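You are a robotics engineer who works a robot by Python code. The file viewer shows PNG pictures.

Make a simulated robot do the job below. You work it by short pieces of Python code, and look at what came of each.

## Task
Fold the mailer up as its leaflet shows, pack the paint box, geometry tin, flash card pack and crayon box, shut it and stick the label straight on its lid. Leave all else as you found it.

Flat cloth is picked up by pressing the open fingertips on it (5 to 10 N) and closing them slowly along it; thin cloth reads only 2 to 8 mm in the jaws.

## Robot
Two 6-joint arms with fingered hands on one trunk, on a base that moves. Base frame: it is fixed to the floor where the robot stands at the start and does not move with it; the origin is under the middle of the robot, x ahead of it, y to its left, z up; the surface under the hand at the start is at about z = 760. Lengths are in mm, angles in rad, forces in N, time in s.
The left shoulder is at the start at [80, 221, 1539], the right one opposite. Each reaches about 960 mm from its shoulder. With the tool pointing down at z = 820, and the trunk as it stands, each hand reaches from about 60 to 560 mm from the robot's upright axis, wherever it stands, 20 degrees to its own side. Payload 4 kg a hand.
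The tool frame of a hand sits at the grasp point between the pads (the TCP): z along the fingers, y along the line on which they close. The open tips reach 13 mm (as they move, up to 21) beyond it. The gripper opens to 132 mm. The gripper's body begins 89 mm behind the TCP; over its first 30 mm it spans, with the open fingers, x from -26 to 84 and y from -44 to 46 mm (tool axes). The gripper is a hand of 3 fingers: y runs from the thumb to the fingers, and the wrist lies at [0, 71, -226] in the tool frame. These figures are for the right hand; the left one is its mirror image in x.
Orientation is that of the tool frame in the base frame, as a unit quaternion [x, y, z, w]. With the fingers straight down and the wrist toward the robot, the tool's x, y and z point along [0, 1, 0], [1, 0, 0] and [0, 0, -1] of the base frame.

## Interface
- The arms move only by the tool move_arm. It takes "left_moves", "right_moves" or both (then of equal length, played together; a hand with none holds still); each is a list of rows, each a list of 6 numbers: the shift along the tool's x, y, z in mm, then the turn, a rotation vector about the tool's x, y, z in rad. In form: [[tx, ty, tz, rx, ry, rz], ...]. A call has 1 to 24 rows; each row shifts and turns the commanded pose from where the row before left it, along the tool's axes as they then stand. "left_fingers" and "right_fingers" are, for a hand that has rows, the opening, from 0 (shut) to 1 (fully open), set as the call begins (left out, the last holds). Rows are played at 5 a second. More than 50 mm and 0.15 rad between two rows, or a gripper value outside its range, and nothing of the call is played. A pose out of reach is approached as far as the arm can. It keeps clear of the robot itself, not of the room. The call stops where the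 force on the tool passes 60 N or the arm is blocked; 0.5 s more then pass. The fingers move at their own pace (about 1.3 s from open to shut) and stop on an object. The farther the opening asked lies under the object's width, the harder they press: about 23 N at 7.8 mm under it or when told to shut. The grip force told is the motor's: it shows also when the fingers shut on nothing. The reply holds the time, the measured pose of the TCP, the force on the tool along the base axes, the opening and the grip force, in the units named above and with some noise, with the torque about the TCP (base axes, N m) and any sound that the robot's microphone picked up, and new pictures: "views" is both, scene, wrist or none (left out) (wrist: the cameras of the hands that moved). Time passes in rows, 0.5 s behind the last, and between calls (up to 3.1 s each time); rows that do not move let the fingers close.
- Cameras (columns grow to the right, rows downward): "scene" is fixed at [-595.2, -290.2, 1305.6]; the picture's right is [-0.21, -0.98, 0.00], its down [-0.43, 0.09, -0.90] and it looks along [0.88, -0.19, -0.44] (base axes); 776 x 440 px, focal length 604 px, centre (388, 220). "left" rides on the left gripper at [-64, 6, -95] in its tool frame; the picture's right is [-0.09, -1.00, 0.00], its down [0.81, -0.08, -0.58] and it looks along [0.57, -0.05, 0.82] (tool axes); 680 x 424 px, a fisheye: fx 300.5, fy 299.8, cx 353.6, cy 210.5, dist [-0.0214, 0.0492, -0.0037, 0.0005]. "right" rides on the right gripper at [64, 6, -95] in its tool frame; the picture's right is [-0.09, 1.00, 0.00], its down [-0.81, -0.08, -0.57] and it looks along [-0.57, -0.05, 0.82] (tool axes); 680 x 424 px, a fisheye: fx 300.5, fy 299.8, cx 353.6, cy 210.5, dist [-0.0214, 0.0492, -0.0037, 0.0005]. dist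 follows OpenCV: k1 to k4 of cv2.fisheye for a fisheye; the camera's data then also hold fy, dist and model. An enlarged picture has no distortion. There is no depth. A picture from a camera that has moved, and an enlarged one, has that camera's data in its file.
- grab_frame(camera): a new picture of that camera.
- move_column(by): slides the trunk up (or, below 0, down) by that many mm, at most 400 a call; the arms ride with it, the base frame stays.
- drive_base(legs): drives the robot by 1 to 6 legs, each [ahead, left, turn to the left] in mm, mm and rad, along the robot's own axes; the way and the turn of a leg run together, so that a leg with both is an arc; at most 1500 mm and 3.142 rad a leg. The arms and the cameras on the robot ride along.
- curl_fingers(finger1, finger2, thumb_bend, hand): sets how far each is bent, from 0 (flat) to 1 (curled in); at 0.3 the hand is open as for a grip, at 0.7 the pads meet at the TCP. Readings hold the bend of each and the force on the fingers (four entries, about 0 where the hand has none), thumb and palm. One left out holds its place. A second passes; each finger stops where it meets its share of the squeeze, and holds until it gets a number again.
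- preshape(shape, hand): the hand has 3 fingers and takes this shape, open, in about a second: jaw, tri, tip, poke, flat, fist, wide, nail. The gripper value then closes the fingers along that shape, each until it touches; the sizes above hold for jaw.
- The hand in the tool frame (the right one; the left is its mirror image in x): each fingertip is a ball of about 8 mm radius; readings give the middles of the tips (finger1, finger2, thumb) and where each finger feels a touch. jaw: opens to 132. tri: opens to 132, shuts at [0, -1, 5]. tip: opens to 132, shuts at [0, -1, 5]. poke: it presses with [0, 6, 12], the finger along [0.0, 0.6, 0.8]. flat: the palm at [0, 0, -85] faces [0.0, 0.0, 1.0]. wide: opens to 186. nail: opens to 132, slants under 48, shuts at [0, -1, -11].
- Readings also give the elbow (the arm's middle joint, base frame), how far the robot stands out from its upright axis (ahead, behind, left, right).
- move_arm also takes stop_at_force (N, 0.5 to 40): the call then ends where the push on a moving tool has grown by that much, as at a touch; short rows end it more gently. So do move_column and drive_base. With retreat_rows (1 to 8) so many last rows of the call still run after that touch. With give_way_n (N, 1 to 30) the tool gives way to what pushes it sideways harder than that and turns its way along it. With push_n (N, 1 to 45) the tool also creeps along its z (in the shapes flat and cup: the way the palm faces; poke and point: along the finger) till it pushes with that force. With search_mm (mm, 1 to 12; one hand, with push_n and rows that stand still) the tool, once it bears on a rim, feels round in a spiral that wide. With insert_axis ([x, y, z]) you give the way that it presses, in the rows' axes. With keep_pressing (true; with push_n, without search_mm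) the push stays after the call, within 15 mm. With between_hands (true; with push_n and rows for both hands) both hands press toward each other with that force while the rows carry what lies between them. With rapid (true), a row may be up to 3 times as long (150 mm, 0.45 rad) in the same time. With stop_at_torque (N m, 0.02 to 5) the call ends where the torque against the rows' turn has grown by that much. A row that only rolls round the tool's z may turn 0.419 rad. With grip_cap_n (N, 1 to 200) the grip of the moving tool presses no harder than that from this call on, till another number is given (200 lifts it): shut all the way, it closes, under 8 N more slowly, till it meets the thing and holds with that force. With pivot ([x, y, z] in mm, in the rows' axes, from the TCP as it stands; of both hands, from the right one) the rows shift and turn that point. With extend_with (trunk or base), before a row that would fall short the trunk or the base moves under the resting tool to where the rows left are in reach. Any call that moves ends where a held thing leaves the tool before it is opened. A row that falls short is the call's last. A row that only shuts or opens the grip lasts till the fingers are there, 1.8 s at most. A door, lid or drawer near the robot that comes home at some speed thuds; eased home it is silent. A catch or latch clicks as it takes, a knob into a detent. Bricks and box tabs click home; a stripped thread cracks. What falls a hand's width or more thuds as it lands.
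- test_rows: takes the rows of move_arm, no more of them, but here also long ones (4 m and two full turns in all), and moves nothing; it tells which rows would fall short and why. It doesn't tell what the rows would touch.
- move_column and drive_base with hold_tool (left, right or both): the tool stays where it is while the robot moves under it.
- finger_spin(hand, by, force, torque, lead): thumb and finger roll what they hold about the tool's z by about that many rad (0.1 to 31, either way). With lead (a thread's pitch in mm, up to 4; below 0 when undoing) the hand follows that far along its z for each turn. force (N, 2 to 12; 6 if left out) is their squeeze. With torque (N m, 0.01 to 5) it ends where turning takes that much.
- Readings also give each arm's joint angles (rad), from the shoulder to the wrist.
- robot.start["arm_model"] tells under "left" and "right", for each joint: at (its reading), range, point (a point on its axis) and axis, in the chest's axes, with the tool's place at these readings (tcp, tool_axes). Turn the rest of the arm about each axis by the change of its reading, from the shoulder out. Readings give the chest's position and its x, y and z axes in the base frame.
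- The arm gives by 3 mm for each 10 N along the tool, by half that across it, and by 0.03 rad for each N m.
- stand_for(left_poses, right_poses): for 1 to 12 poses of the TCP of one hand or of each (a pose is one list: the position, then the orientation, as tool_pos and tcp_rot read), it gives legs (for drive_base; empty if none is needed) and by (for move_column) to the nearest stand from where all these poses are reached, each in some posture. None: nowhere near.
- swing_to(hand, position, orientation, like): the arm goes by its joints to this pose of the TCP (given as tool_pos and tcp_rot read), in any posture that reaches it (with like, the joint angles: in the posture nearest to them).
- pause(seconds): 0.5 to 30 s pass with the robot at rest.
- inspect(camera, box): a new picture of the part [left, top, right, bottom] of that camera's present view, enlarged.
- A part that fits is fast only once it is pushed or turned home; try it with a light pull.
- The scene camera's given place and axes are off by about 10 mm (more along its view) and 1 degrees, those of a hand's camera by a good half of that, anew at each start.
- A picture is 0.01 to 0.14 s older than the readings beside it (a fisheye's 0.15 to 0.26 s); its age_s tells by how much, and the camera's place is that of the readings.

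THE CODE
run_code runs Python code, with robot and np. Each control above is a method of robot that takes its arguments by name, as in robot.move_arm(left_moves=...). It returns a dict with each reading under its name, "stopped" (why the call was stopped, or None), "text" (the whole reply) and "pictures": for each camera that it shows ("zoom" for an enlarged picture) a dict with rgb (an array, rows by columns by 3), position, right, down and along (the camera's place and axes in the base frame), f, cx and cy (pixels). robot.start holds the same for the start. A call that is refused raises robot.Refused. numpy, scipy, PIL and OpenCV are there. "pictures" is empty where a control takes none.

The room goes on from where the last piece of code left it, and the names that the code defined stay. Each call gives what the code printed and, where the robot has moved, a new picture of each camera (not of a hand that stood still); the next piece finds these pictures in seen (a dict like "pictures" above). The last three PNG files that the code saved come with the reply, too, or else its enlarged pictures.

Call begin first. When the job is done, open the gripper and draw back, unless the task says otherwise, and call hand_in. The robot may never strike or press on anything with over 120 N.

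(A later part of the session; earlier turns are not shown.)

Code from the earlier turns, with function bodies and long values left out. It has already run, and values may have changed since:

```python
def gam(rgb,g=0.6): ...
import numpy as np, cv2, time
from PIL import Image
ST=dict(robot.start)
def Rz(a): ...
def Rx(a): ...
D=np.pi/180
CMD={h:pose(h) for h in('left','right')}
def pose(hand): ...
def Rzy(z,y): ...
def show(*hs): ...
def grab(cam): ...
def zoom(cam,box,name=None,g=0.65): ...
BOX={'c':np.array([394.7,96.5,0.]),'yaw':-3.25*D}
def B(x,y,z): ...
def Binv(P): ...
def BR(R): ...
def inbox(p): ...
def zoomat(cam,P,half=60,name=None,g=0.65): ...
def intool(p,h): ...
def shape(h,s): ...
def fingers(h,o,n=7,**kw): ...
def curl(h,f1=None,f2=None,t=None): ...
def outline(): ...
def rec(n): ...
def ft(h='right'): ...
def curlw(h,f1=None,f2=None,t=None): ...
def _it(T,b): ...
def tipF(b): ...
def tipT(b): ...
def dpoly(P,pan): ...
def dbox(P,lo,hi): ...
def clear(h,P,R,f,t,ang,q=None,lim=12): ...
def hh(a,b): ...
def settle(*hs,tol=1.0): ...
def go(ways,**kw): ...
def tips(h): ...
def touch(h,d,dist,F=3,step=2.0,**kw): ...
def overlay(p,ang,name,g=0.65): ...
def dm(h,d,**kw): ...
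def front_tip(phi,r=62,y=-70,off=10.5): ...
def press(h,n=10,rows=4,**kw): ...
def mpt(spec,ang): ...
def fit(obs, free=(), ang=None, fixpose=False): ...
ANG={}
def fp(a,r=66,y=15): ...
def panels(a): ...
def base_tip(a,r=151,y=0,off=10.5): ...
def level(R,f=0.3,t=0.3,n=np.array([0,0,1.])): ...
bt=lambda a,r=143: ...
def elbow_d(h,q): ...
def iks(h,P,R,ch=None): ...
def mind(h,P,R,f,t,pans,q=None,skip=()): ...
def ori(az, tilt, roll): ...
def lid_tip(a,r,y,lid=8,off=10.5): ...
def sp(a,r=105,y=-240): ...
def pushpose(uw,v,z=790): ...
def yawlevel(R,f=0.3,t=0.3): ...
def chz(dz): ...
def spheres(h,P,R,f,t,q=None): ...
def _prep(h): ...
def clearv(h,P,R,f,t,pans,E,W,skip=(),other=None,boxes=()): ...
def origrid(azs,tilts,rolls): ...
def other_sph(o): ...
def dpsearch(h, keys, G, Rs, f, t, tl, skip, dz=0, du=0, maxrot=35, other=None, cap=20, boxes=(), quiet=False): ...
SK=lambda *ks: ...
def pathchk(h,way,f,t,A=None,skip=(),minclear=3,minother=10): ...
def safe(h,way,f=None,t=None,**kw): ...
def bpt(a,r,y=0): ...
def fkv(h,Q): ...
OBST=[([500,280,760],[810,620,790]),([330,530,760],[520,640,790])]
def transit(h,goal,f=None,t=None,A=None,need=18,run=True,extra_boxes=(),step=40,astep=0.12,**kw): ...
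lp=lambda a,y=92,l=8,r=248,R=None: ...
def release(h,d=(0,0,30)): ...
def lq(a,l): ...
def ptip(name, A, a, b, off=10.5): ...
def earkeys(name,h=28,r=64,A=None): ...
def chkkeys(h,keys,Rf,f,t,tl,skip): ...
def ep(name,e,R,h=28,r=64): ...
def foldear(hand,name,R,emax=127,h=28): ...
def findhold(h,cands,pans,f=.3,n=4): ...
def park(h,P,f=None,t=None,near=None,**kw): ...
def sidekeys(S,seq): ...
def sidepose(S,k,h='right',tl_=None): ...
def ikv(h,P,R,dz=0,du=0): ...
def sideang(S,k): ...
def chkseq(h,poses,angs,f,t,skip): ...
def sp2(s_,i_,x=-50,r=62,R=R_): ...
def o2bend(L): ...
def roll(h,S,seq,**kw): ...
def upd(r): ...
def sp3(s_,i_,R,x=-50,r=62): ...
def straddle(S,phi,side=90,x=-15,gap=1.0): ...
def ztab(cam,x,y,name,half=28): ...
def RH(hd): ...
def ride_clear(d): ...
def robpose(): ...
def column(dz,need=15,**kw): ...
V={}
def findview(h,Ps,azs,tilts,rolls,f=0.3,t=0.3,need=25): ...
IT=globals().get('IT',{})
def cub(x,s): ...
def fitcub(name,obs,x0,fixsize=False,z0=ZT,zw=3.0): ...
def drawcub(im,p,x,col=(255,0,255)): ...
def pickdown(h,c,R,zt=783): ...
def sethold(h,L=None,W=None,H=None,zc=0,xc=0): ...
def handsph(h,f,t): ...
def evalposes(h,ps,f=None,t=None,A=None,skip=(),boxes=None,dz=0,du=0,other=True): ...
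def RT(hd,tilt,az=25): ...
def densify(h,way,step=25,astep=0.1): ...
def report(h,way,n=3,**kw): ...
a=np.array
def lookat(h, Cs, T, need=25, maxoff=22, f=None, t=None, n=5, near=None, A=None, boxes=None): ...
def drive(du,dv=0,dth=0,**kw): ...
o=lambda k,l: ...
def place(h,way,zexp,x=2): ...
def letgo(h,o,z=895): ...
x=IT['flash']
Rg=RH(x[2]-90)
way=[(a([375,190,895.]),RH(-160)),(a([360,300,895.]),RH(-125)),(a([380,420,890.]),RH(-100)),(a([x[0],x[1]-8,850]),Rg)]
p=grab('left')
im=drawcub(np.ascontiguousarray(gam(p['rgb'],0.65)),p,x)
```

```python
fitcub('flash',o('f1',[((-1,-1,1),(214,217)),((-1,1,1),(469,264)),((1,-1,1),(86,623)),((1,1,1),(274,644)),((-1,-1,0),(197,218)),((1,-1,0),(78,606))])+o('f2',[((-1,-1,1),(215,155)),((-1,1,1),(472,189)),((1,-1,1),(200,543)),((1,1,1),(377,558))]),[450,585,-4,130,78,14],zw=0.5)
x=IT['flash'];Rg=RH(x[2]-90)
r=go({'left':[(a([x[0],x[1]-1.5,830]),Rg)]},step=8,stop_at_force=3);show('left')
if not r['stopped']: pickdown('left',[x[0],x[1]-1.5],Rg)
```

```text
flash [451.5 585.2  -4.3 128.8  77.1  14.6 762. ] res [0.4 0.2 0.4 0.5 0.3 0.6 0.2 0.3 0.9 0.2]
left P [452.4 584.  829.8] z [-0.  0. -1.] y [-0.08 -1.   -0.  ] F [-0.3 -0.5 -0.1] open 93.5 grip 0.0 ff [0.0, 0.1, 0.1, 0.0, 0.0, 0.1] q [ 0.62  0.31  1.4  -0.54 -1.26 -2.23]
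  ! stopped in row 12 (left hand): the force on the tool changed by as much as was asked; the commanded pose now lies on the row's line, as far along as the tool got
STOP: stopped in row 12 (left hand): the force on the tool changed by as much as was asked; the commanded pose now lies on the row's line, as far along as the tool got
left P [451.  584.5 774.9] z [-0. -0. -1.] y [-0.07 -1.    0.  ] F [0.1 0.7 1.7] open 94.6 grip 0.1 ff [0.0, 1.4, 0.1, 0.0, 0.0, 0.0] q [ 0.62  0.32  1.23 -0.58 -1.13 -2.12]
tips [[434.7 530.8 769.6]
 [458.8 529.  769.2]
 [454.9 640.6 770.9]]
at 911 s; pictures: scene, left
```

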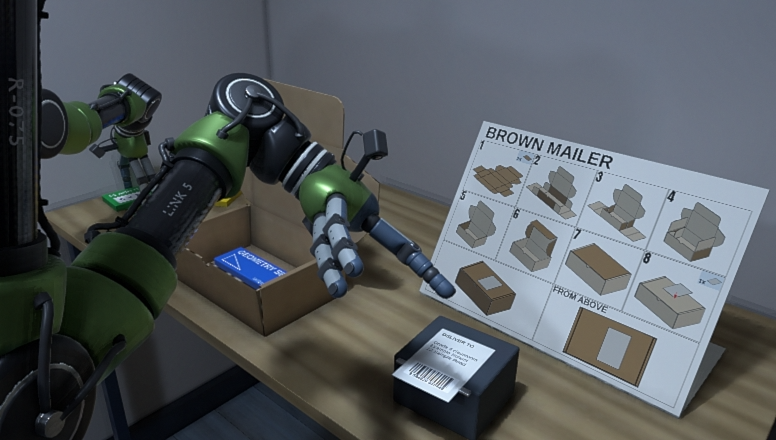

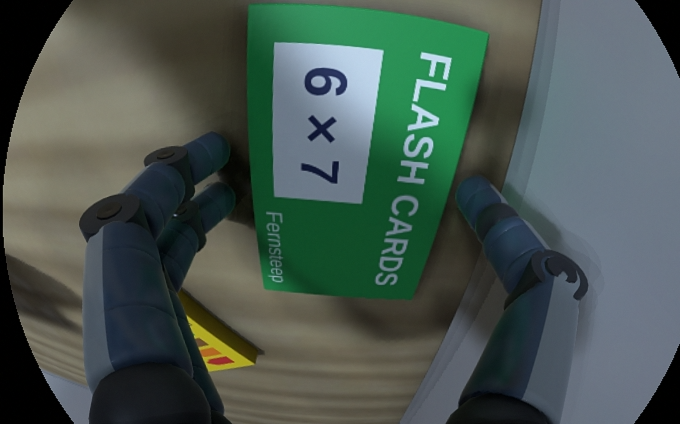

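```python
fingers('left',0.0,6,grip_cap_n=16);show('left');print(tips('left').round(1));zg=pose('left')[0][2]
dm('left',[0,-2,12],step=3);r=upd(robot.pause(seconds=1.0));show('left');print(tips('left').round(1),ST['left_torque'],zg)
```

```text
left P [450.8 583.3 775.2] z [-0. -0. -1.] y [-0.07 -1.    0.  ] F [-0.3 -0.4  0.7] open 71.8 grip 16.3 ff [8.4, 9.9, 0.0, 0.0, 15.9, 0.1] q [ 0.62  0.32  1.23 -0.58 -1.13 -2.12]
[[436.1 541.3 770.7]
 [460.  539.6 770.3]
 [454.1 631.  770.9]]
left P [450.4 580.8 784.8] z [-0.  0. -1.] y [-0.07 -1.   -0.  ] F [-0.3  1.1 -1.1] open 71.9 grip 15.9 ff [7.9, 8.6, 0.1, 0.0, 16.6, 0.0] q [ 0.62  0.31  1.27 -0.57 -1.16 -2.14]
[[435.7 538.8 780.2]
 [459.5 537.1 779.8]
 [453.7 628.5 780.6]] [0.03, 0.01, 0.02] 775.1999999999999
at 916 s; pictures: scene, left
```

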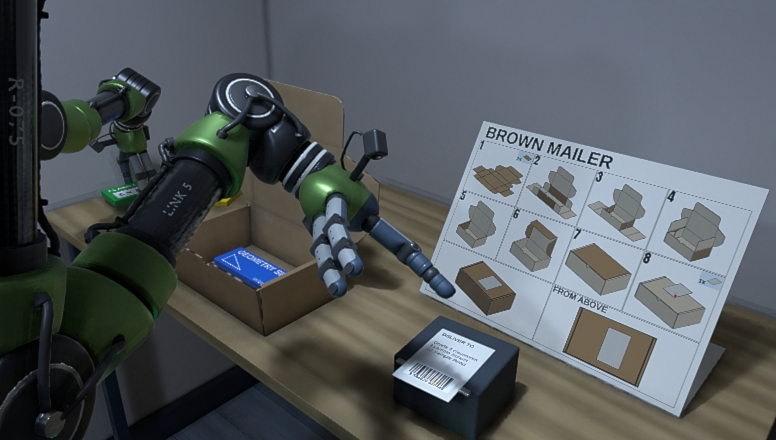

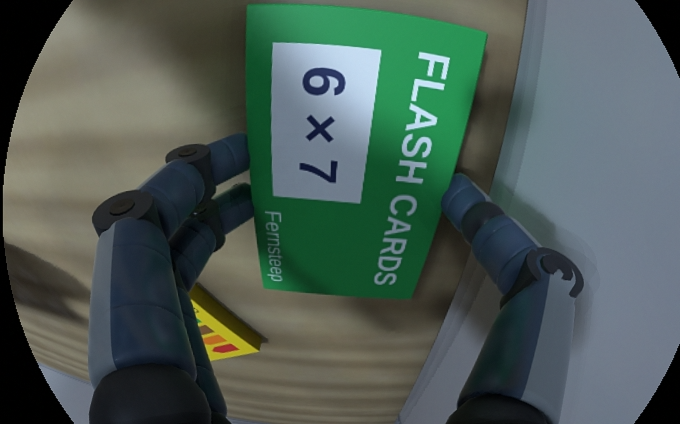

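```python
sethold('left',129,77,15,zc=7);OBST[:]=OBST[:1]
go({'left':[(a([445,550,840.]),Rg)]},step=10)
way=[(a([385,430,895.]),RH(-100)),(a([360,300,895.]),RH(-125)),(a([375,190,895.]),RH(-160)),(B(0,0,895),BR(RH(-180))),(B(2,0,860),BR(RH(-180)))]
place('left',way,779+15+14.5,x=2);
```

```text
left OK clear (21.2, 'tprox', 'lid', '37/37') other (108, 'wrist', 'wrist') elbow 165 margin 0.26 err 0 ok
left P [400.   95.5 819.5] z [ 0.  0. -1.] y [-1. -0. -0.] F [-0.2 -0.2 -1.4] open 71.8 grip 16.4 ff [7.8, 8.6, 0.0, 0.1, 16.4, 0.0] q [-0.43 -0.18  1.95 -0.3  -1.13 -2.67]
  ! stopped in row 15 (left hand): the force on the tool changed by as much as was asked; the commanded pose now lies on the row's line, as far along as the tool got
STOP: stopped in row 15 (left hand): the force on the tool changed by as much as was asked; the commanded pose now lies on the row's line, as far along as the tool got
left P [399.3  96.6 806.2] z [ 0.  0. -1.] y [-1. -0. -0.] F [-0.2 -1.1 -0.7] open 71.8 grip 16.2 ff [8.0, 8.7, 0.1, 0.0, 16.6, 0.1] q [-0.43 -0.19  1.92 -0.31 -1.09 -2.66]
[[357.4 108.5 801.2]
 [357.2  84.8 801.5]
 [447.1  96.7 802.1]]
at 934 s; pictures: scene, left
```

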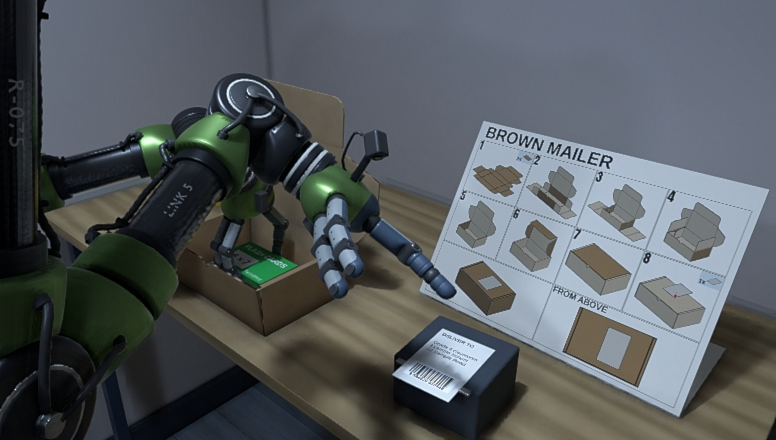

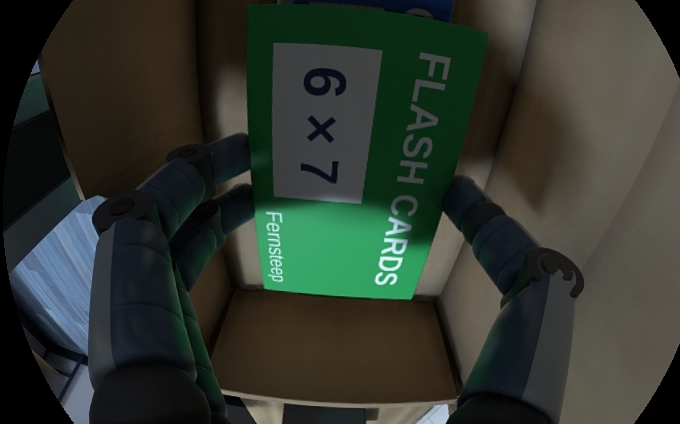

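```python
letgo('left',86)
p=grab('left');im=overlay(p,ANG,None,g=0.55);Image.fromarray(im).save('a1.png')
x=IT['cray'];Rg=RH(x[2]-90);OBST[:]=[]
way=[(a([375,190,895.]),RH(-160)),(a([360,300,895.]),RH(-125)),(a([420,420,885.]),RH(-90)),(a([x[0],x[1],835]),Rg),(a([x[0],x[1],776]),Rg)]
report('left',way,n=4,f=0.44,t=0.44)
```

```text
left P [400.   95.5 807. ] z [ 0.  0. -1.] y [-1. -0. -0.] F [ 0.2 -1.1 -0.8] open 85.2 grip 0.1 ff [0.0, 0.0, 0.1, 0.0, 0.1, 0.0] q [-0.43 -0.19  1.92 -0.31 -1.09 -2.66]
left P [399.9  96.  895.2] z [-0.01  0.   -1.  ] y [-1.   -0.    0.01] F [-0.8 -0.6  0. ] open 85.2 grip 0.1 ff [0.0, 0.0, 0.0, 0.1, 0.0, 0.0] q [-0.42 -0.14  2.13 -0.27 -1.36 -2.75]
0 [393. 120. 895.] tilt 0 hd -175 [-0.38 -0.17  2.15 -0.3  -1.35 -2.71] mg 0.30 30 tprox-lid 193
4 [373. 206. 895.] tilt 0 hd -155 [-0.18 -0.26  2.23 -0.39 -1.39 -2.57] mg 0.34 36 ttip-sideL 172
8 [364. 269. 895.] tilt 0 hd -135 [-0.03 -0.25  2.23 -0.49 -1.46 -2.41] mg 0.34 34 ftip-stripL 166
12 [377. 334. 892.] tilt nan hd -115 [ 0.14 -0.15  2.13 -0.57 -1.55 -2.27] mg 0.44 61 ftip-sideL 188
16 [411. 403. 886.] tilt nan hd -95 [ 0.28  0.03  1.93 -0.64 -1.64 -2.09] mg 0.37 81 fmid-dustL 250
20 [489. 437. 864.] tilt 0 hd -77 [ 0.3   0.29  1.52 -0.7  -1.7  -1.78] mg 0.30 73 wrist-dustL 342
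24 [580. 459. 835.] tilt 0 hd -60 [ 0.29  0.66  0.84 -0.68 -1.66 -1.35] mg 0.34 61 ftip-TABLE 457
27 [580. 459. 776.] tilt 0 hd -60 [ 0.29  0.78  0.44 -0.68 -1.44 -1.18] mg 0.41 2 ftip-TABLE 487
min mg 0.30 ed 165 clear 2 ftip-TABLE jump 0.22
at 942 s; pictures: scene, left, a1.png
```

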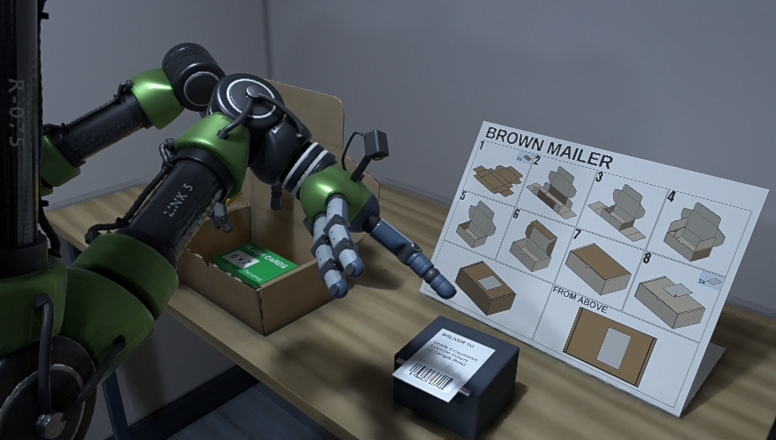

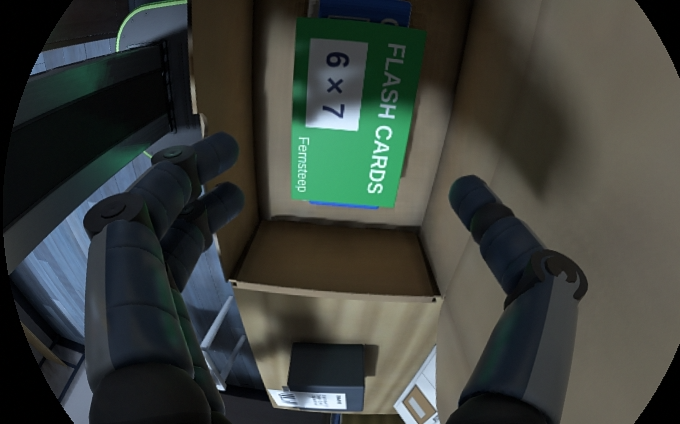

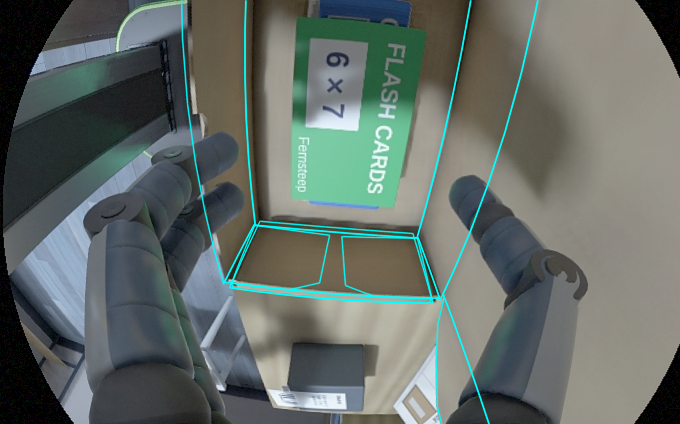

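```python
go({'left':way[:3]},step=25,astep=0.1)
fingers('left',93/132,4)
drive(50)
safe('left',[(a([x[0],x[1],850]),Rg)],step=20,astep=0.08)
p=grab('left');im=drawcub(np.ascontiguousarray(gam(p['rgb'],0.65)),p,x);Image.fromarray(im).save('a1.png')
V['c3']=zoomat('left',[x[0],x[1],770],130,'a2.png')
```

```text
{'left': (58, 'fmid-dustL'), 'right': (99, '')}
robot (array([14.4,  2. ]), 0.003) None
settled (array([14.5,  1.9]), 0.003)
left OK clear (64.5, 'fmid', 'dustL', '1/9') other (266, 'arm', 'wrist') elbow 284 margin 0.23 err 0 ok
at 955 s; pictures: scene, right, left, a1.png, a2.png
```

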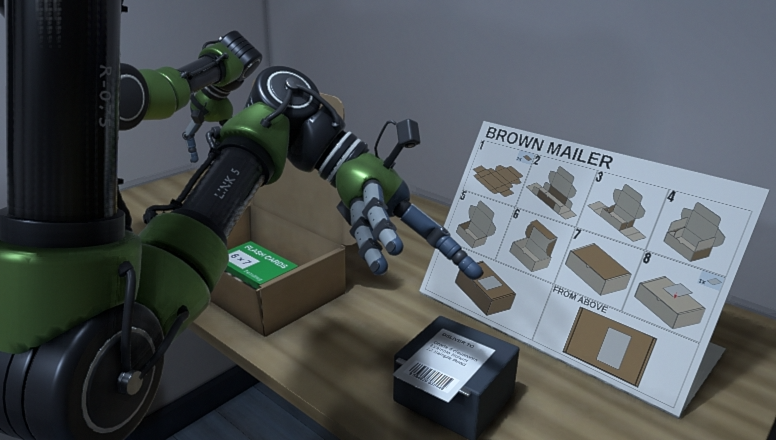

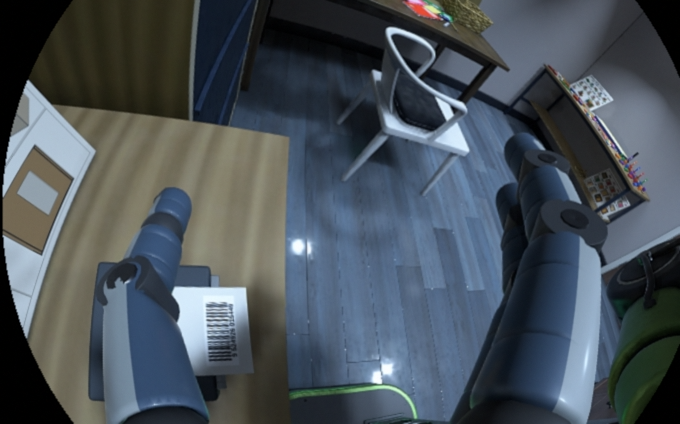

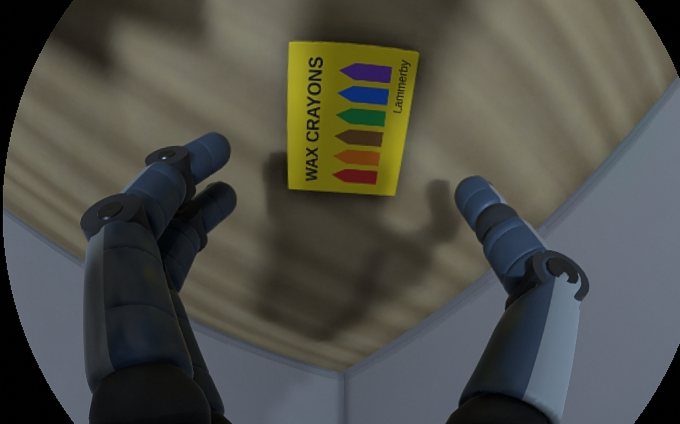

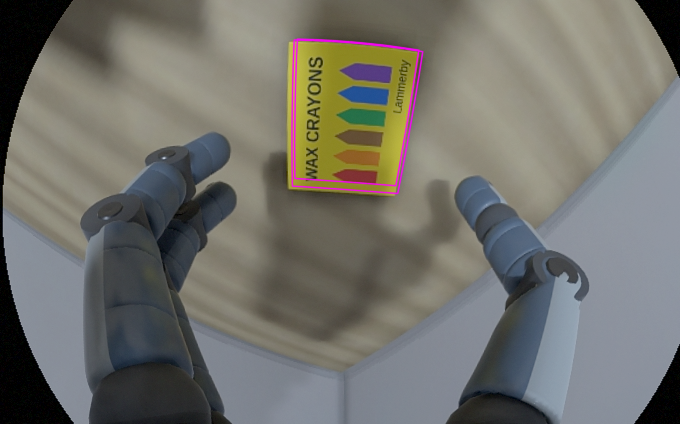

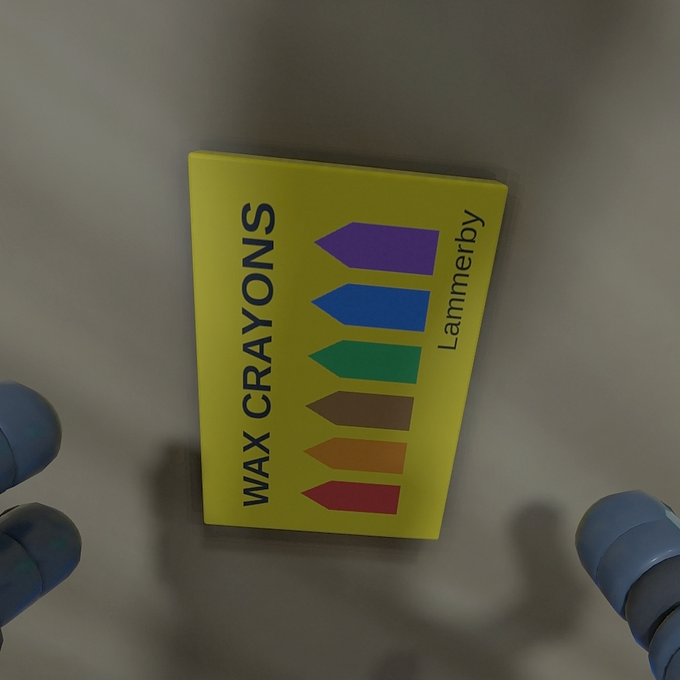

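```python
fitcub('cray',o('c1',[((1,1,1),(225,229)),((1,-1,1),(449,191)),((-1,1,1),(278,527)),((-1,-1,1),(507,484))])+o('c2',[((1,1,1),(189,279)),((1,-1,1),(420,192)),((-1,1,1),(329,583)),((-1,-1,1),(569,466)),((-1,-1,0),(560,481))])+o('c3',[((1,1,1),(439,540)),((1,-1,1),(204,524)),((-1,1,1),(509,187)),((-1,-1,1),(188,155))]),[582,462,30,100,72,17],zw=1)
x=IT['cray'];Rg=RH(x[2]-90)@Rx(-1.2*D)
pickdown('left',x[:2]+Rg[:2,1]*1.0,Rg)
fingers('left',0.0,6,grip_cap_n=12);show('left');print(tips('left').round(1));zg=pose('left')[0][2]
dm('left',[0,0,12],step=3);r=upd(robot.pause(seconds=1.0));show('left');print(tips('left').round(1),ST['left_torque'],zg)
```

```text
cray [580.6 458.4  29.5  98.9  74.5  10.9 759.9] res [0.5 1.2 0.9 0.8 1.4 1.2 2.  0.5 1.7 1.7 2.4 1.5 2.4]
  ! stopped in row 12 (left hand): the force on the tool changed by as much as was asked; the commanded pose now lies on the row's line, as far along as the tool got
STOP: stopped in row 12 (left hand): the force on the tool changed by as much as was asked; the commanded pose now lies on the row's line, as far along as the tool got
left P [579.4 456.9 773.7] z [-0.   -0.01 -1.  ] y [ 0.5  -0.87  0.01] F [0.1 0.1 0.8] open 91.7 grip 0.0 ff [0.0, 0.0, 0.0, 0.0, 0.6, 0.1] q [ 0.32  0.5   0.95 -0.67 -1.6  -1.35]
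tips [[595.9 403.3 769.9]
 [617.1 416.  769.7]
 [551.5 504.7 768.6]]
left P [579.2 457.  774.1] z [-0.   -0.01 -1.  ] y [ 0.5  -0.87  0.01] F [-0.5  1.4  2.3] open 67.6 grip 11.9 ff [5.8, 5.8, 0.1, 0.1, 13.7, 0.0] q [ 0.32  0.5   0.95 -0.67 -1.6  -1.35]
[[589.8 414.9 770. ]
 [611.1 425.5 769.3]
 [558.3 493.7 769.6]]
left P [581.3 458.  785.1] z [ 0.   -0.02 -1.  ] y [ 0.5  -0.87  0.02] F [-0.3  1.5 -1.4] open 67.6 grip 11.9 ff [6.0, 6.2, 0.1, 0.0, 12.1, 0.0] q [ 0.32  0.49  1.   -0.67 -1.63 -1.37]
[[591.9 415.8 781.2]
 [613.2 426.4 780.6]
 [560.3 494.7 780.3]] [-0.01, 0.02, -0.01] 774.0999999999999
at 966 s; pictures: scene, left
```

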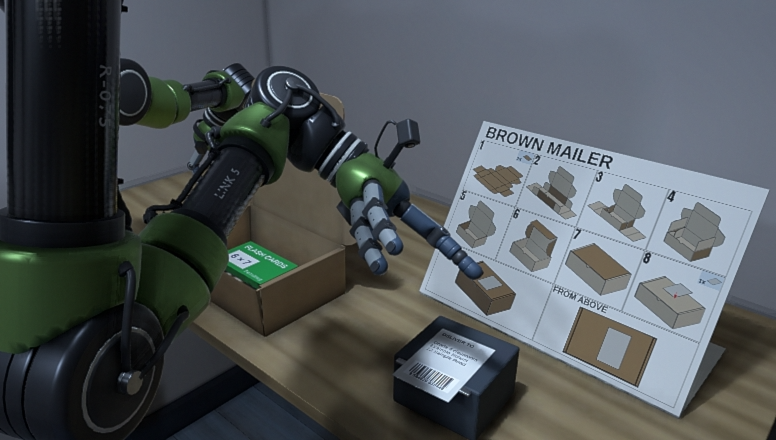

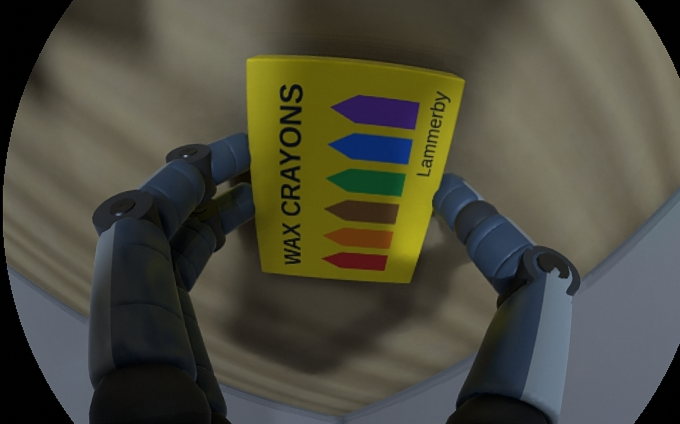

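```python
sethold('left',99,74,12,zc=7);T=Rx(-1.2*D)
go({'left':[(a([570,455,830.]),Rg)]},step=10)
way=[(a([470,440,890.]),RH(-85)@T),(a([385,400,895.]),RH(-100)@T),(a([375,300,895.]),RH(-125)@T),(a([380,190,895.]),RH(-160)@T),(B(0,0,895),BR(RH(-180))@T),(B(2,0,860),BR(RH(-180))@T)]
report('left',way,n=6)
q,mg,ed,c,w=evalposes('left',densify('left',way))
if ed.min()>130: place('left',way,792+15+13.6,x=2);
```

```text
0 [550. 452. 842.] tilt 1 hd -65 [ 0.33  0.37  1.35 -0.69 -1.75 -1.59] mg 0.26 67 arm-dustL 369
6 [428. 420. 892.] tilt 1 hd -93 [ 0.37 -0.03  2.01 -0.61 -1.66 -2.14] mg 0.35 82 fprox-dustL 233
12 [377. 320. 895.] tilt 1 hd -120 [ 0.14 -0.3   2.27 -0.51 -1.52 -2.34] mg 0.29 53 held-sideL 146
18 [379. 221. 895.] tilt 1 hd -150 [-0.16 -0.37  2.32 -0.41 -1.41 -2.51] mg 0.24 34 held-stripL 156
24 [398.  96. 895.] tilt 1 hd -180 [-0.49 -0.25  2.23 -0.31 -1.38 -2.69] mg 0.32 26 tprox-lid 189
26 [400.  96. 860.] tilt 1 hd -180 [-0.49 -0.27  2.15 -0.31 -1.27 -2.65] mg 0.35 21 tprox-lid 188
min mg 0.24 ed 143 clear 21 tprox-lid jump 0.14
left OK clear (20.7, 'tprox', 'lid', '40/40') other (96, 'wrist', 'wrist') elbow 143 margin 0.24 err 0 ok
left P [400.1  96.  830.1] z [-0.02 -0.   -1.  ] y [-1.   -0.    0.02] F [-0.7 -0.3 -0.2] open 67.5 grip 12.0 ff [6.1, 6.1, 0.0, 0.0, 12.1, 0.0] q [-0.49 -0.29  2.08 -0.33 -1.18 -2.62]
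  ! stopped in row 13 (left hand): the force on the tool changed by as much as was asked; the commanded pose now lies on the row's line, as far along as the tool got
STOP: stopped in row 13 (left hand): the force on the tool changed by as much as was asked; the commanded pose now lies on the row's line, as far along as the tool got
left P [400.9  95.5 820.9] z [-0.02 -0.   -1.  ] y [-1.   -0.    0.02] F [-0.6  0.   0.1] open 67.5 grip 12.0 ff [6.2, 6.1, 0.1, 0.0, 12.1, 0.0] q [-0.49 -0.3   2.05 -0.33 -1.16 -2.61]
[[359.  107.2 816.9]
 [357.6  83.4 816.4]
 [443.1  95.6 816.2]]
at 983 s; pictures: scene, left
```

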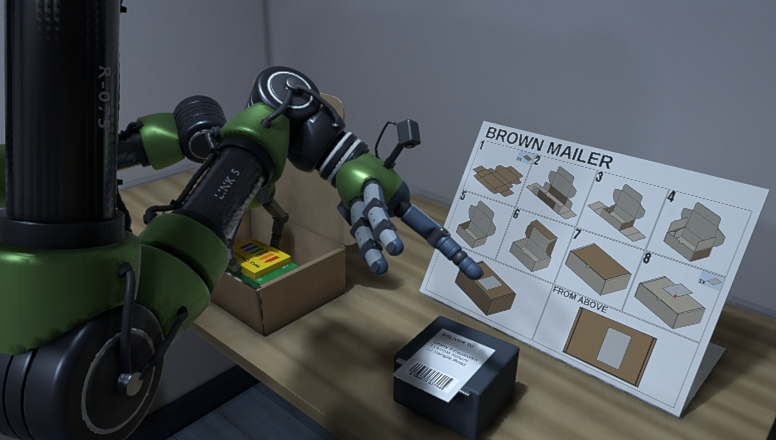

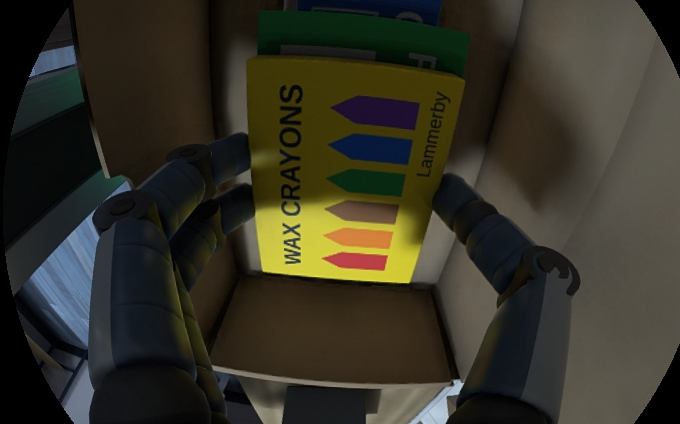

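```python
letgo('left',82,z=900)
safe('left',[(B(-20,20,930),BR(RH(-175)))],step=15)
drive(-50)
p=grab('left');overlay(p,ANG,'a1.png',g=0.55)
ps=grab('scene');overlay(ps,ANG,'a2.png')
V['leaf6']=zoom('scene',[490,190,590,290],'a3.png')
```

```text
left P [401.   95.4 821.1] z [-0.02 -0.   -1.  ] y [-1.   -0.    0.02] F [-0.3 -0.4  0.2] open 81.6 grip 0.0 ff [0.0, 0.0, 0.1, 0.0, 0.0, 0.1] q [-0.49 -0.3   2.05 -0.33 -1.16 -2.61]
left P [400.9  95.  900.4] z [-0.02 -0.   -1.  ] y [-1.   -0.    0.02] F [0. 0. 0.] open 81.6 grip 0.0 ff [0.1, 0.0, 0.1, 0.0, 0.0, 0.0] q [-0.5  -0.25  2.25 -0.31 -1.39 -2.69]
left OK clear (30.4, 'tprox', 'lid', '1/3') other (100, 'wrist', 'wrist') elbow 188 margin 0.19 err 0 ok
{'left': (49, 'tprox-lid'), 'right': (99, '')}
robot (array([-30.2,   4.9]), 0.001) None
settled (array([-30.2,   4.9]), 0.001)
at 993 s; pictures: scene, right, left, a1.png, a2.png, a3.png
```

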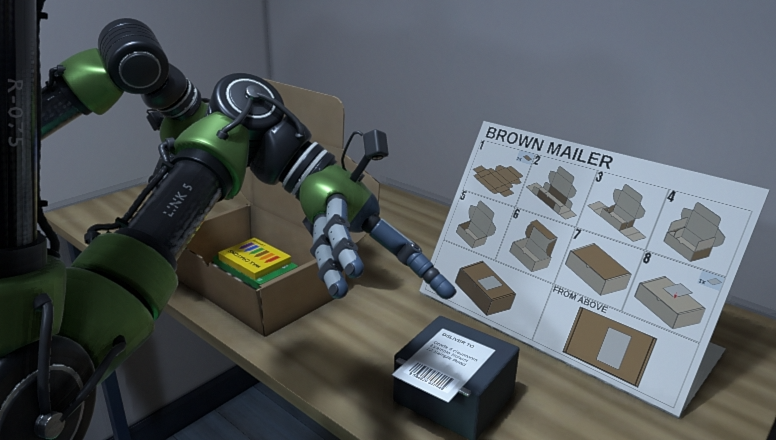

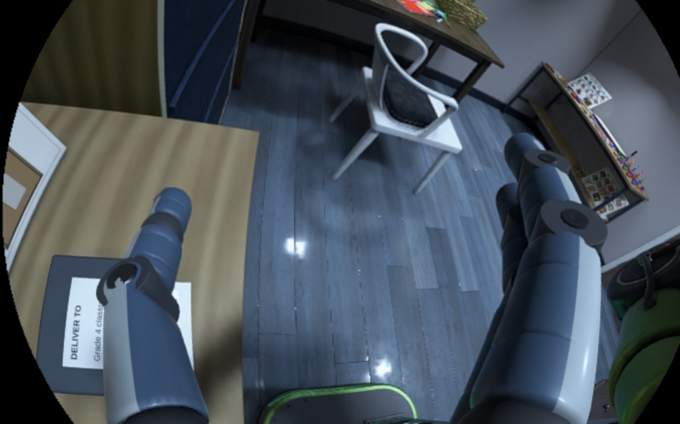

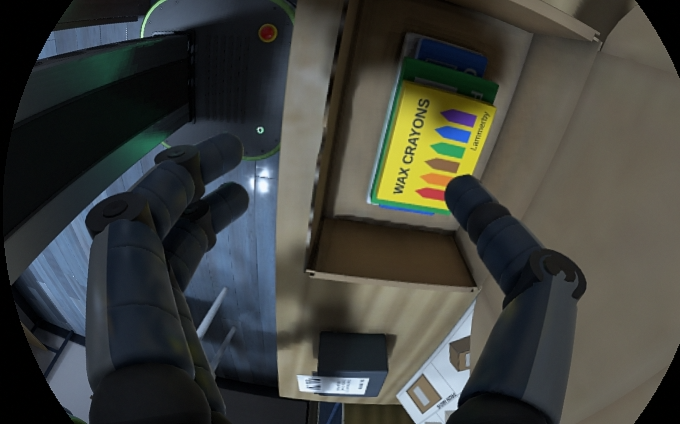

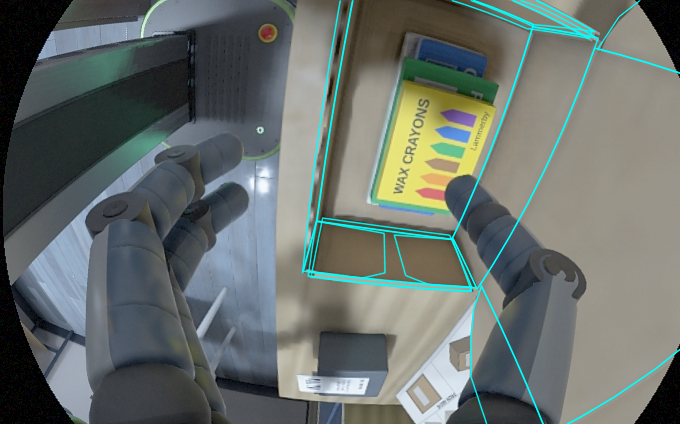

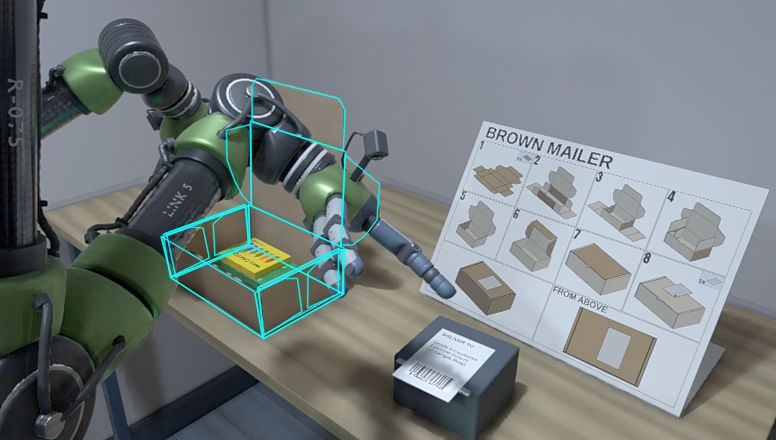

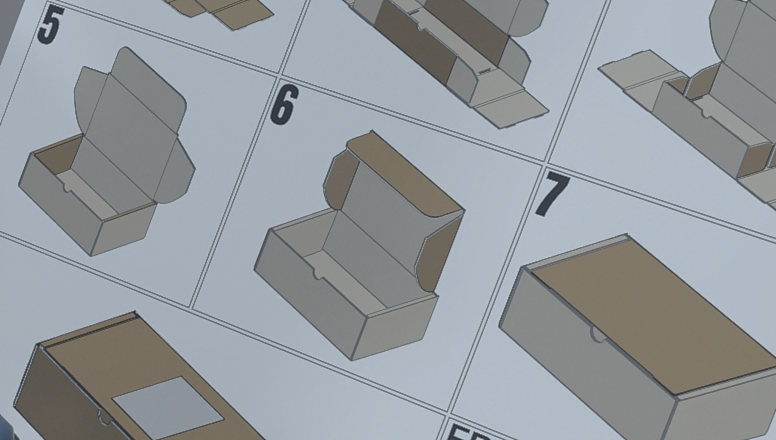

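```python
open('lib19.py','w').write('''
def flapframe(name,A):
    o,ex,e,_=panels(A)[name];Q=Rz(BOX['yaw'])
    n=np.cross(ex,e)*{'dustR':1,'dustL':-1,'tuck':1,'lid':1}[name]   # outer normal
    return BOX['c']+Q@o,Q@ex,Q@e,Q@n
def dustpose(name,th,tilt,a_=95,b_=58,dev=0,back=0,A=None):
    A=dict(ANG if A is None else A);A[name]=th;o,ex,e,n=flapframe(name,A);X=o+a_*ex+b_*e
    A[name]=th+dev;o,ex,e,n=flapframe(name,A)
    z=-e*np.sin(tilt*D)-ex*np.cos(tilt*D);R=Rzy(z,n)
    return X-(4+back)*z,R
def evalseq(h,ps,As,f,t,skip=(),dz=0,du=0,other=None,boxes=None):
    P=np.array([p[0] for p in ps],float);R=np.array([p[1] for p in ps]);q,mg,ed,E,W=ikv(h,P,R,dz,du);c=[];w=[]
    for i,A in enumerate(As):
        ci,wi=clearv(h,P[i:i+1],R[i:i+1],f,t,[panels(A)],E[i:i+1],W[i:i+1],skip,other,OBST if boxes is None else boxes);c.append(ci[0]);w.append(wi[0])
    return q,mg,ed,np.array(c),np.array(w)
def STACK(): return [(list(B(-38,-86,763)),list(B(44,86,793))),(list(B(-38,-66,763)),list(B(44,66,819.5)))]
''');exec(open('lib19.py').read())
OBST[:]=STACK()
for nm in('dustR','dustL','tuck','lid'): print(nm,[v.round(2) for v in flapframe(nm,ANG)])
ths=list(range(0,141,20))
for h,nm in(('right','dustR'),('left','dustL')):
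  for du,dz in((0,0),(50,0),(0,60),(50,60),(50,120)):
    for tilt in(45,60,75):
        ps=[dustpose(nm,t,tilt) for t in ths];As=[dict(ANG,**{nm:t}) for t in ths]
        q,mg,ed,c,w=evalseq(h,ps,As,.72,.72,[(['ftip','ttip','fmid','tmid'],[nm])],dz,du)
        print(h,du,dz,tilt,'mg',mg.round(2),'ed %d'%ed.min(),'c %.0f'%c.min(),w[c.argmin()])
```

```text
dustR [array([486.51, -22.  , 844.74]), array([0.1, 0. , 1. ]), array([ 0., -1.,  0.]), array([ 1. ,  0. , -0.1])]
dustL [array([486.51, 215.  , 844.74]), array([0.1, 0. , 1. ]), array([0., 1., 0.]), array([ 1. ,  0. , -0.1])]
tuck [array([ 501.75,   96.5 , 1003.01]), array([0., 1., 0.]), array([0.1, 0. , 1. ]), array([ 1. ,  0. , -0.1])]
lid [array([486.51,  96.5 , 844.74]), array([0., 1., 0.]), array([0.1, 0. , 1. ]), array([ 1. ,  0. , -0.1])]
right 0 0 45 mg [-0.47 -0.27  0.01  0.36  0.35  0.37  0.41  0.05] ed 180 c -23 ftip-dustR
right 0 0 60 mg [-0.43 -0.2   0.12  0.47  0.37  0.42  0.3   0.  ] ed 159 c -23 ftip-dustR
right 0 0 75 mg [-0.4  -0.15  0.2   0.56  0.47  0.35  0.12 -0.07] ed 141 c -23 ftip-dustR
right 50 0 45 mg [-0.52 -0.29 -0.    0.33  0.25  0.28  0.3  -0.01] ed 161 c -23 ftip-dustR
right 50 0 60 mg [-0.47 -0.23  0.1   0.36  0.29  0.34  0.19 -0.05] ed 135 c -23 ftip-dustR
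right 50 0 75 mg [-0.44 -0.18  0.17  0.47  0.4   0.33  0.03 -0.1 ] ed 122 c -23 ftip-dustR
right 0 60 45 mg [-0.36 -0.19  0.09  0.47  0.5   0.52  0.33 -0.06] ed 176 c -23 ftip-dustR
right 0 60 60 mg [-0.33 -0.14  0.18  0.64  0.54  0.47  0.15 -0.13] ed 157 c -23 ftip-dustR
right 0 60 75 mg [-0.28 -0.11  0.23  0.74  0.45  0.22 -0.09 -0.02] ed 144 c -23 ftip-dustR
right 50 60 45 mg [-0.42 -0.22  0.08  0.48  0.4   0.43  0.21 -0.13] ed 155 c -23 ftip-dustR
right 50 60 60 mg [-0.39 -0.17  0.16  0.54  0.46  0.48  0.04 -0.08] ed 135 c -23 ftip-dustR
right 50 60 75 mg [-0.37 -0.15  0.2   0.66  0.33  0.03 -0.12 -0.01] ed 124 c -23 ftip-dustR
right 50 120 45 mg [-0.29 -0.12  0.17  0.59  0.58  0.59  0.11 -0.02] ed 155 c -23 ftip-dustR
right 50 120 60 mg [-0.26 -0.09  0.23  0.73  0.5   0.33 -0.14  0.08] ed 138 c -23 ftip-dustR
right 50 120 75 mg [-0.2  -0.08  0.24  0.74  0.31  0.08  0.1   0.19] ed 130 c -23 ftip-dustR
left 0 0 45 mg [-0.65 -0.56 -0.35 -0.07  0.29  0.26  0.28  0.41] ed 139 c -23 ftip-dustL
left 0 0 60 mg [-0.61 -0.51 -0.28  0.03  0.39  0.3   0.33  0.29] ed 117 c -23 ftip-dustL
left 0 0 75 mg [-0.5  -0.48 -0.24  0.09  0.5   0.4   0.33  0.1 ] ed 90 c -23 ftip-dustL
left 50 0 45 mg [-0.74 -0.62 -0.41 -0.13  0.25  0.16  0.18  0.31] ed 112 c -23 ftip-dustL
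left 50 0 60 mg [-0.72 -0.58 -0.36 -0.06  0.31  0.22  0.25  0.18] ed 70 c -23 ftip-dustL
left 50 0 75 mg [-0.69 -0.56 -0.32 -0.02  0.43  0.23  0.3   0.01] ed 45 c -23 ftip-dustL
left 0 60 45 mg [-0.48 -0.45 -0.27  0.01  0.39  0.42  0.43  0.33] ed 132 c -23 ftip-dustL
left 0 60 60 mg [-0.36 -0.41 -0.22  0.09  0.54  0.47  0.45  0.14] ed 114 c -23 ftip-dustL
left 0 60 75 mg [-1.   -0.39 -0.2   0.13  0.61  0.52  0.21 -0.1 ] ed 96 c -23 ftip-dustL
left 50 60 45 mg [-0.59 -0.52 -0.33 -0.05  0.35  0.32  0.34  0.23] ed 105 c -23 ftip-dustL
left 50 60 60 mg [-0.55 -0.49 -0.29  0.01  0.47  0.4   0.43  0.03] ed 69 c -23 ftip-dustL
left 50 60 75 mg [-0.43 -0.48 -0.28  0.03  0.5   0.23 -0.03 -0.1 ] ed 54 c -23 ftip-dustL
left 50 120 45 mg [-0.4  -0.38 -0.22  0.05  0.46  0.5   0.52  0.13] ed 105 c -23 ftip-dustL
left 50 120 60 mg [-0.27 -0.36 -0.2   0.08  0.54  0.42  0.28 -0.13] ed 78 c -23 ftip-dustL
left 50 120 75 mg [-1.   -0.33 -0.2   0.08  0.54  0.23  0.17  0.11] ed 72 c -23 ftip-dustL
at 993 s; pictures: none, as the robot has not moved
```

```python
FL=Rz(np.pi)
def dp2(nm,t,tilt,flip=True,**kw):
    P,R=dustpose(nm,t,tilt,**kw);return P,(R@FL if flip else R)
for h,nm in(('right','dustR'),('left','dustL')):
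  for du,dz in((0,0),(50,0),(0,60),(50,60),(100,60)):
    for tilt in(30,45,60):
        ps=[dp2(nm,t,tilt) for t in ths];As=[dict(ANG,**{nm:t}) for t in ths]
        q,mg,ed,c,w=evalseq(h,ps,As,.67,.67,[(['ftip','ttip','fmid','tmid'],[nm])],dz,du)
        print(h,du,dz,tilt,'mg',mg.round(2),'ed %d'%ed.min(),'c',c.round(0),w[c.argmin()],q[[0,-1],5].round(1))
```

```text
right 0 0 30 mg [ 0.18  0.48  0.4   0.35  0.06 -0.21 -0.43 -0.58] ed 209 c [18. 18. 18. 18. 18. 18. 18. -1.] fprox-lid [-2.8 -0.2]
right 0 0 45 mg [ 0.15  0.49  0.36  0.36  0.24 -0.09 -0.35 -0.53] ed 179 c [18. 18. 18. 18. 18. 18. 18.  3.] fmid-lid [-2.9 -0.1]
right 0 0 60 mg [ 0.08  0.44  0.4   0.38  0.41  0.01 -0.29 -0.49] ed 157 c [18. 18. 18. 18. 18. 18. 18.  5.] fmid-lid [-2.9  0. ]
right 50 0 30 mg [ 0.2   0.35  0.28  0.3  -0.01 -0.29 -0.51 -0.66] ed 188 c [18. 18. 18. 18. 18. 18. 18. -1.] fprox-lid [-2.8 -0.2]
right 50 0 45 mg [ 0.15  0.36  0.25  0.26  0.16 -0.18 -0.44 -0.62] ed 166 c [18. 18. 18. 18. 18. 18. 18.  3.] fmid-lid [-2.8 -0.1]
right 50 0 60 mg [ 0.08  0.41  0.31  0.3   0.29 -0.1  -0.38 -0.58] ed 143 c [18. 18. 18. 18. 18. 18. 18.  5.] fmid-lid [-2.9 -0. ]
right 0 60 30 mg [ 0.12  0.57  0.53  0.49  0.17 -0.11 -0.32 -0.44] ed 198 c [18. 18. 18. 18. 18. 18. 18. -1.] fprox-lid [-2.9 -0.1]
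right 0 60 45 mg [ 0.04  0.49  0.51  0.51  0.35 -0.01 -0.26 -0.4 ] ed 173 c [18. 18. 18. 18. 18. 18. 18.  3.] fmid-lid [-3.   0.1]
right 0 60 60 mg [-0.08  0.29  0.47  0.55  0.49  0.07 -0.21 -0.36] ed 156 c [18. 18. 18. 18. 18. 18. 18.  5.] fmid-lid [-3.1  0.2]
right 50 60 30 mg [ 0.13  0.48  0.42  0.44  0.11 -0.19 -0.4  -0.53] ed 182 c [18. 18. 18. 18. 18. 18. 18. -1.] fprox-lid [-2.9 -0. ]
right 50 60 45 mg [ 0.04  0.49  0.41  0.42  0.26 -0.09 -0.35 -0.49] ed 159 c [18. 18. 18. 18. 18. 18. 18.  3.] fmid-lid [-3.   0.1]
right 50 60 60 mg [-0.08  0.26  0.43  0.47  0.37 -0.03 -0.31 -0.46] ed 141 c [18. 18. 18. 18. 18. 18. 18.  5.] fmid-lid [-3.1  0.2]
right 100 60 30 mg [ 0.14  0.37  0.32  0.36  0.03 -0.27 -0.48 -0.6 ] ed 163 c [18. 18. 18. 18. 18. 18. 18. -1.] fprox-lid [-2.9  0. ]
right 100 60 45 mg [ 0.02  0.41  0.33  0.35  0.15 -0.19 -0.43 -0.58] ed 138 c [18. 18. 18. 18. 18. 18. 18.  3.] fmid-lid [-3.   0.1]
right 100 60 60 mg [-0.11  0.19  0.38  0.42  0.23 -0.15 -0.4  -0.55] ed 115 c [18. 18. 18. 18. 18. 18. 18.  5.] fmid-lid [-3.1  0.3]
left 0 0 30 mg [-0.1   0.13  0.38  0.3   0.32  0.05 -0.23 -0.46] ed 184 c [18. 18. 18. 18. 18. 18. 18. -1.] fprox-lid [ 3.1 -0.8]
left 0 0 45 mg [-0.11  0.1   0.4   0.27  0.27  0.24 -0.11 -0.38] ed 139 c [18. 18. 18. 18. 18. 18. 18.  3.] fmid-lid [ 3.1 -0.6]
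left 0 0 60 mg [-0.1   0.04  0.33  0.32  0.3   0.4  -0.02 -0.32] ed 101 c [18. 18. 18. 18. 18. 18. 18.  5.] fmid-lid [ 3.1 -0.4]
left 50 0 30 mg [-0.08  0.09  0.26  0.18  0.2   0.02 -0.28 -0.52] ed 147 c [18. 18. 18. 18. 18. 18. 18. -1.] fprox-lid [ 3.1 -0.8]
left 50 0 45 mg [-0.1   0.05  0.29  0.17  0.17  0.19 -0.18 -0.44] ed 103 c [18. 18. 18. 18. 18. 18. 18.  3.] fmid-lid [ 3.1 -0.6]
left 50 0 60 mg [-0.11 -0.    0.22  0.24  0.22  0.32 -0.1  -0.39] ed 67 c [18. 18. 18. 18. 18. 18. 18.  5.] fmid-lid [ 3.1 -0.4]
left 0 60 30 mg [-0.    0.06  0.5   0.44  0.45  0.17 -0.13 -0.36] ed 169 c [18. 18. 18. 18. 18. 18. 18. -1.] fprox-lid [ 3.  -0.6]
left 0 60 45 mg [ 0.02 -0.02  0.39  0.43  0.42  0.35 -0.02 -0.29] ed 130 c [18. 18. 18. 18. 18. 18. 18.  3.] fmid-lid [ 3.  -0.4]
left 0 60 60 mg [ 0.05 -0.11  0.18  0.44  0.47  0.48  0.05 -0.25] ed 100 c [18. 18. 18. 18. 18. 18. 18.  5.] fmid-lid [ 2.9 -0.2]
left 50 60 30 mg [ 0.02  0.01  0.4   0.33  0.34  0.14 -0.18 -0.41] ed 135 c [18. 18. 18. 18. 18. 18. 18. -1.] fprox-lid [ 3.  -0.6]
left 50 60 45 mg [ 0.03 -0.07  0.3   0.34  0.33  0.3  -0.09 -0.36] ed 99 c [18. 18. 18. 18. 18. 18. 18.  3.] fmid-lid [ 3.  -0.4]
left 50 60 60 mg [ 0.05 -0.12  0.07  0.39  0.4   0.4  -0.04 -0.32] ed 67 c [18. 18. 18. 18. 18. 18. 18.  5.] fmid-lid [ 3.  -0.2]
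left 100 60 30 mg [ 0.06 -0.06  0.3   0.23  0.25  0.1  -0.23 -0.47] ed 100 c [18. 18. 18. 18. 18. 18. 18. -1.] fprox-lid [ 2.9 -0.5]
left 100 60 45 mg [ 0.06 -0.13  0.16  0.26  0.26  0.22 -0.17 -0.43] ed 71 c [18. 18. 18. 18. 18. 18. 18.  3.] fmid-lid [ 2.9 -0.3]
left 100 60 60 mg [ 0.07 -0.06 -0.08  0.22  0.11  0.27 -0.14 -0.41] ed 26 c [18. 18. 18. 18. 18. 18. 18.  5.] fmid-lid [ 2.9 -0.1]
at 993 s; pictures: none, as the robot has not moved
```

```python
fingers('left',1.0,3)
L=lookat('left',[(330,170,1130),(330,220,1130),(360,220,1160),(300,200,1100)],(470,0,930),need=40)
transit('left',L[0],need=25)
p=grab('left');overlay(p,ANG,'a1.png',g=0.55)
```

```text
0.74 [ 383.  118. 1043.] (0, 10, -150) 49 0.11 218 [-0.53 -0.02  2.46 -0.69 -1.8  -2.45]
0.75 [ 383.  122. 1040.] (15, 10, -165) 49 0.12 217 [-0.55 -0.02  2.44 -0.74 -1.8  -2.47]
0.77 [ 381.  126. 1037.] (30, 10, -180) 50 0.14 218 [-0.56 -0.01  2.43 -0.77 -1.81 -2.49]
1.41 [ 407.  107. 1073.] (0, 60, 165) 73 0.11 227 [-0.63 -0.57  2.46 -1.28 -0.48 -2.21]
1.45 [ 399.  112. 1059.] (0, 60, 150) 72 0.11 221 [-0.53 -0.62  2.46 -0.89 -0.26 -2.74]
left transit rows 5 legs 1 min clear 47
at 997 s; pictures: scene, left, a1.png
```

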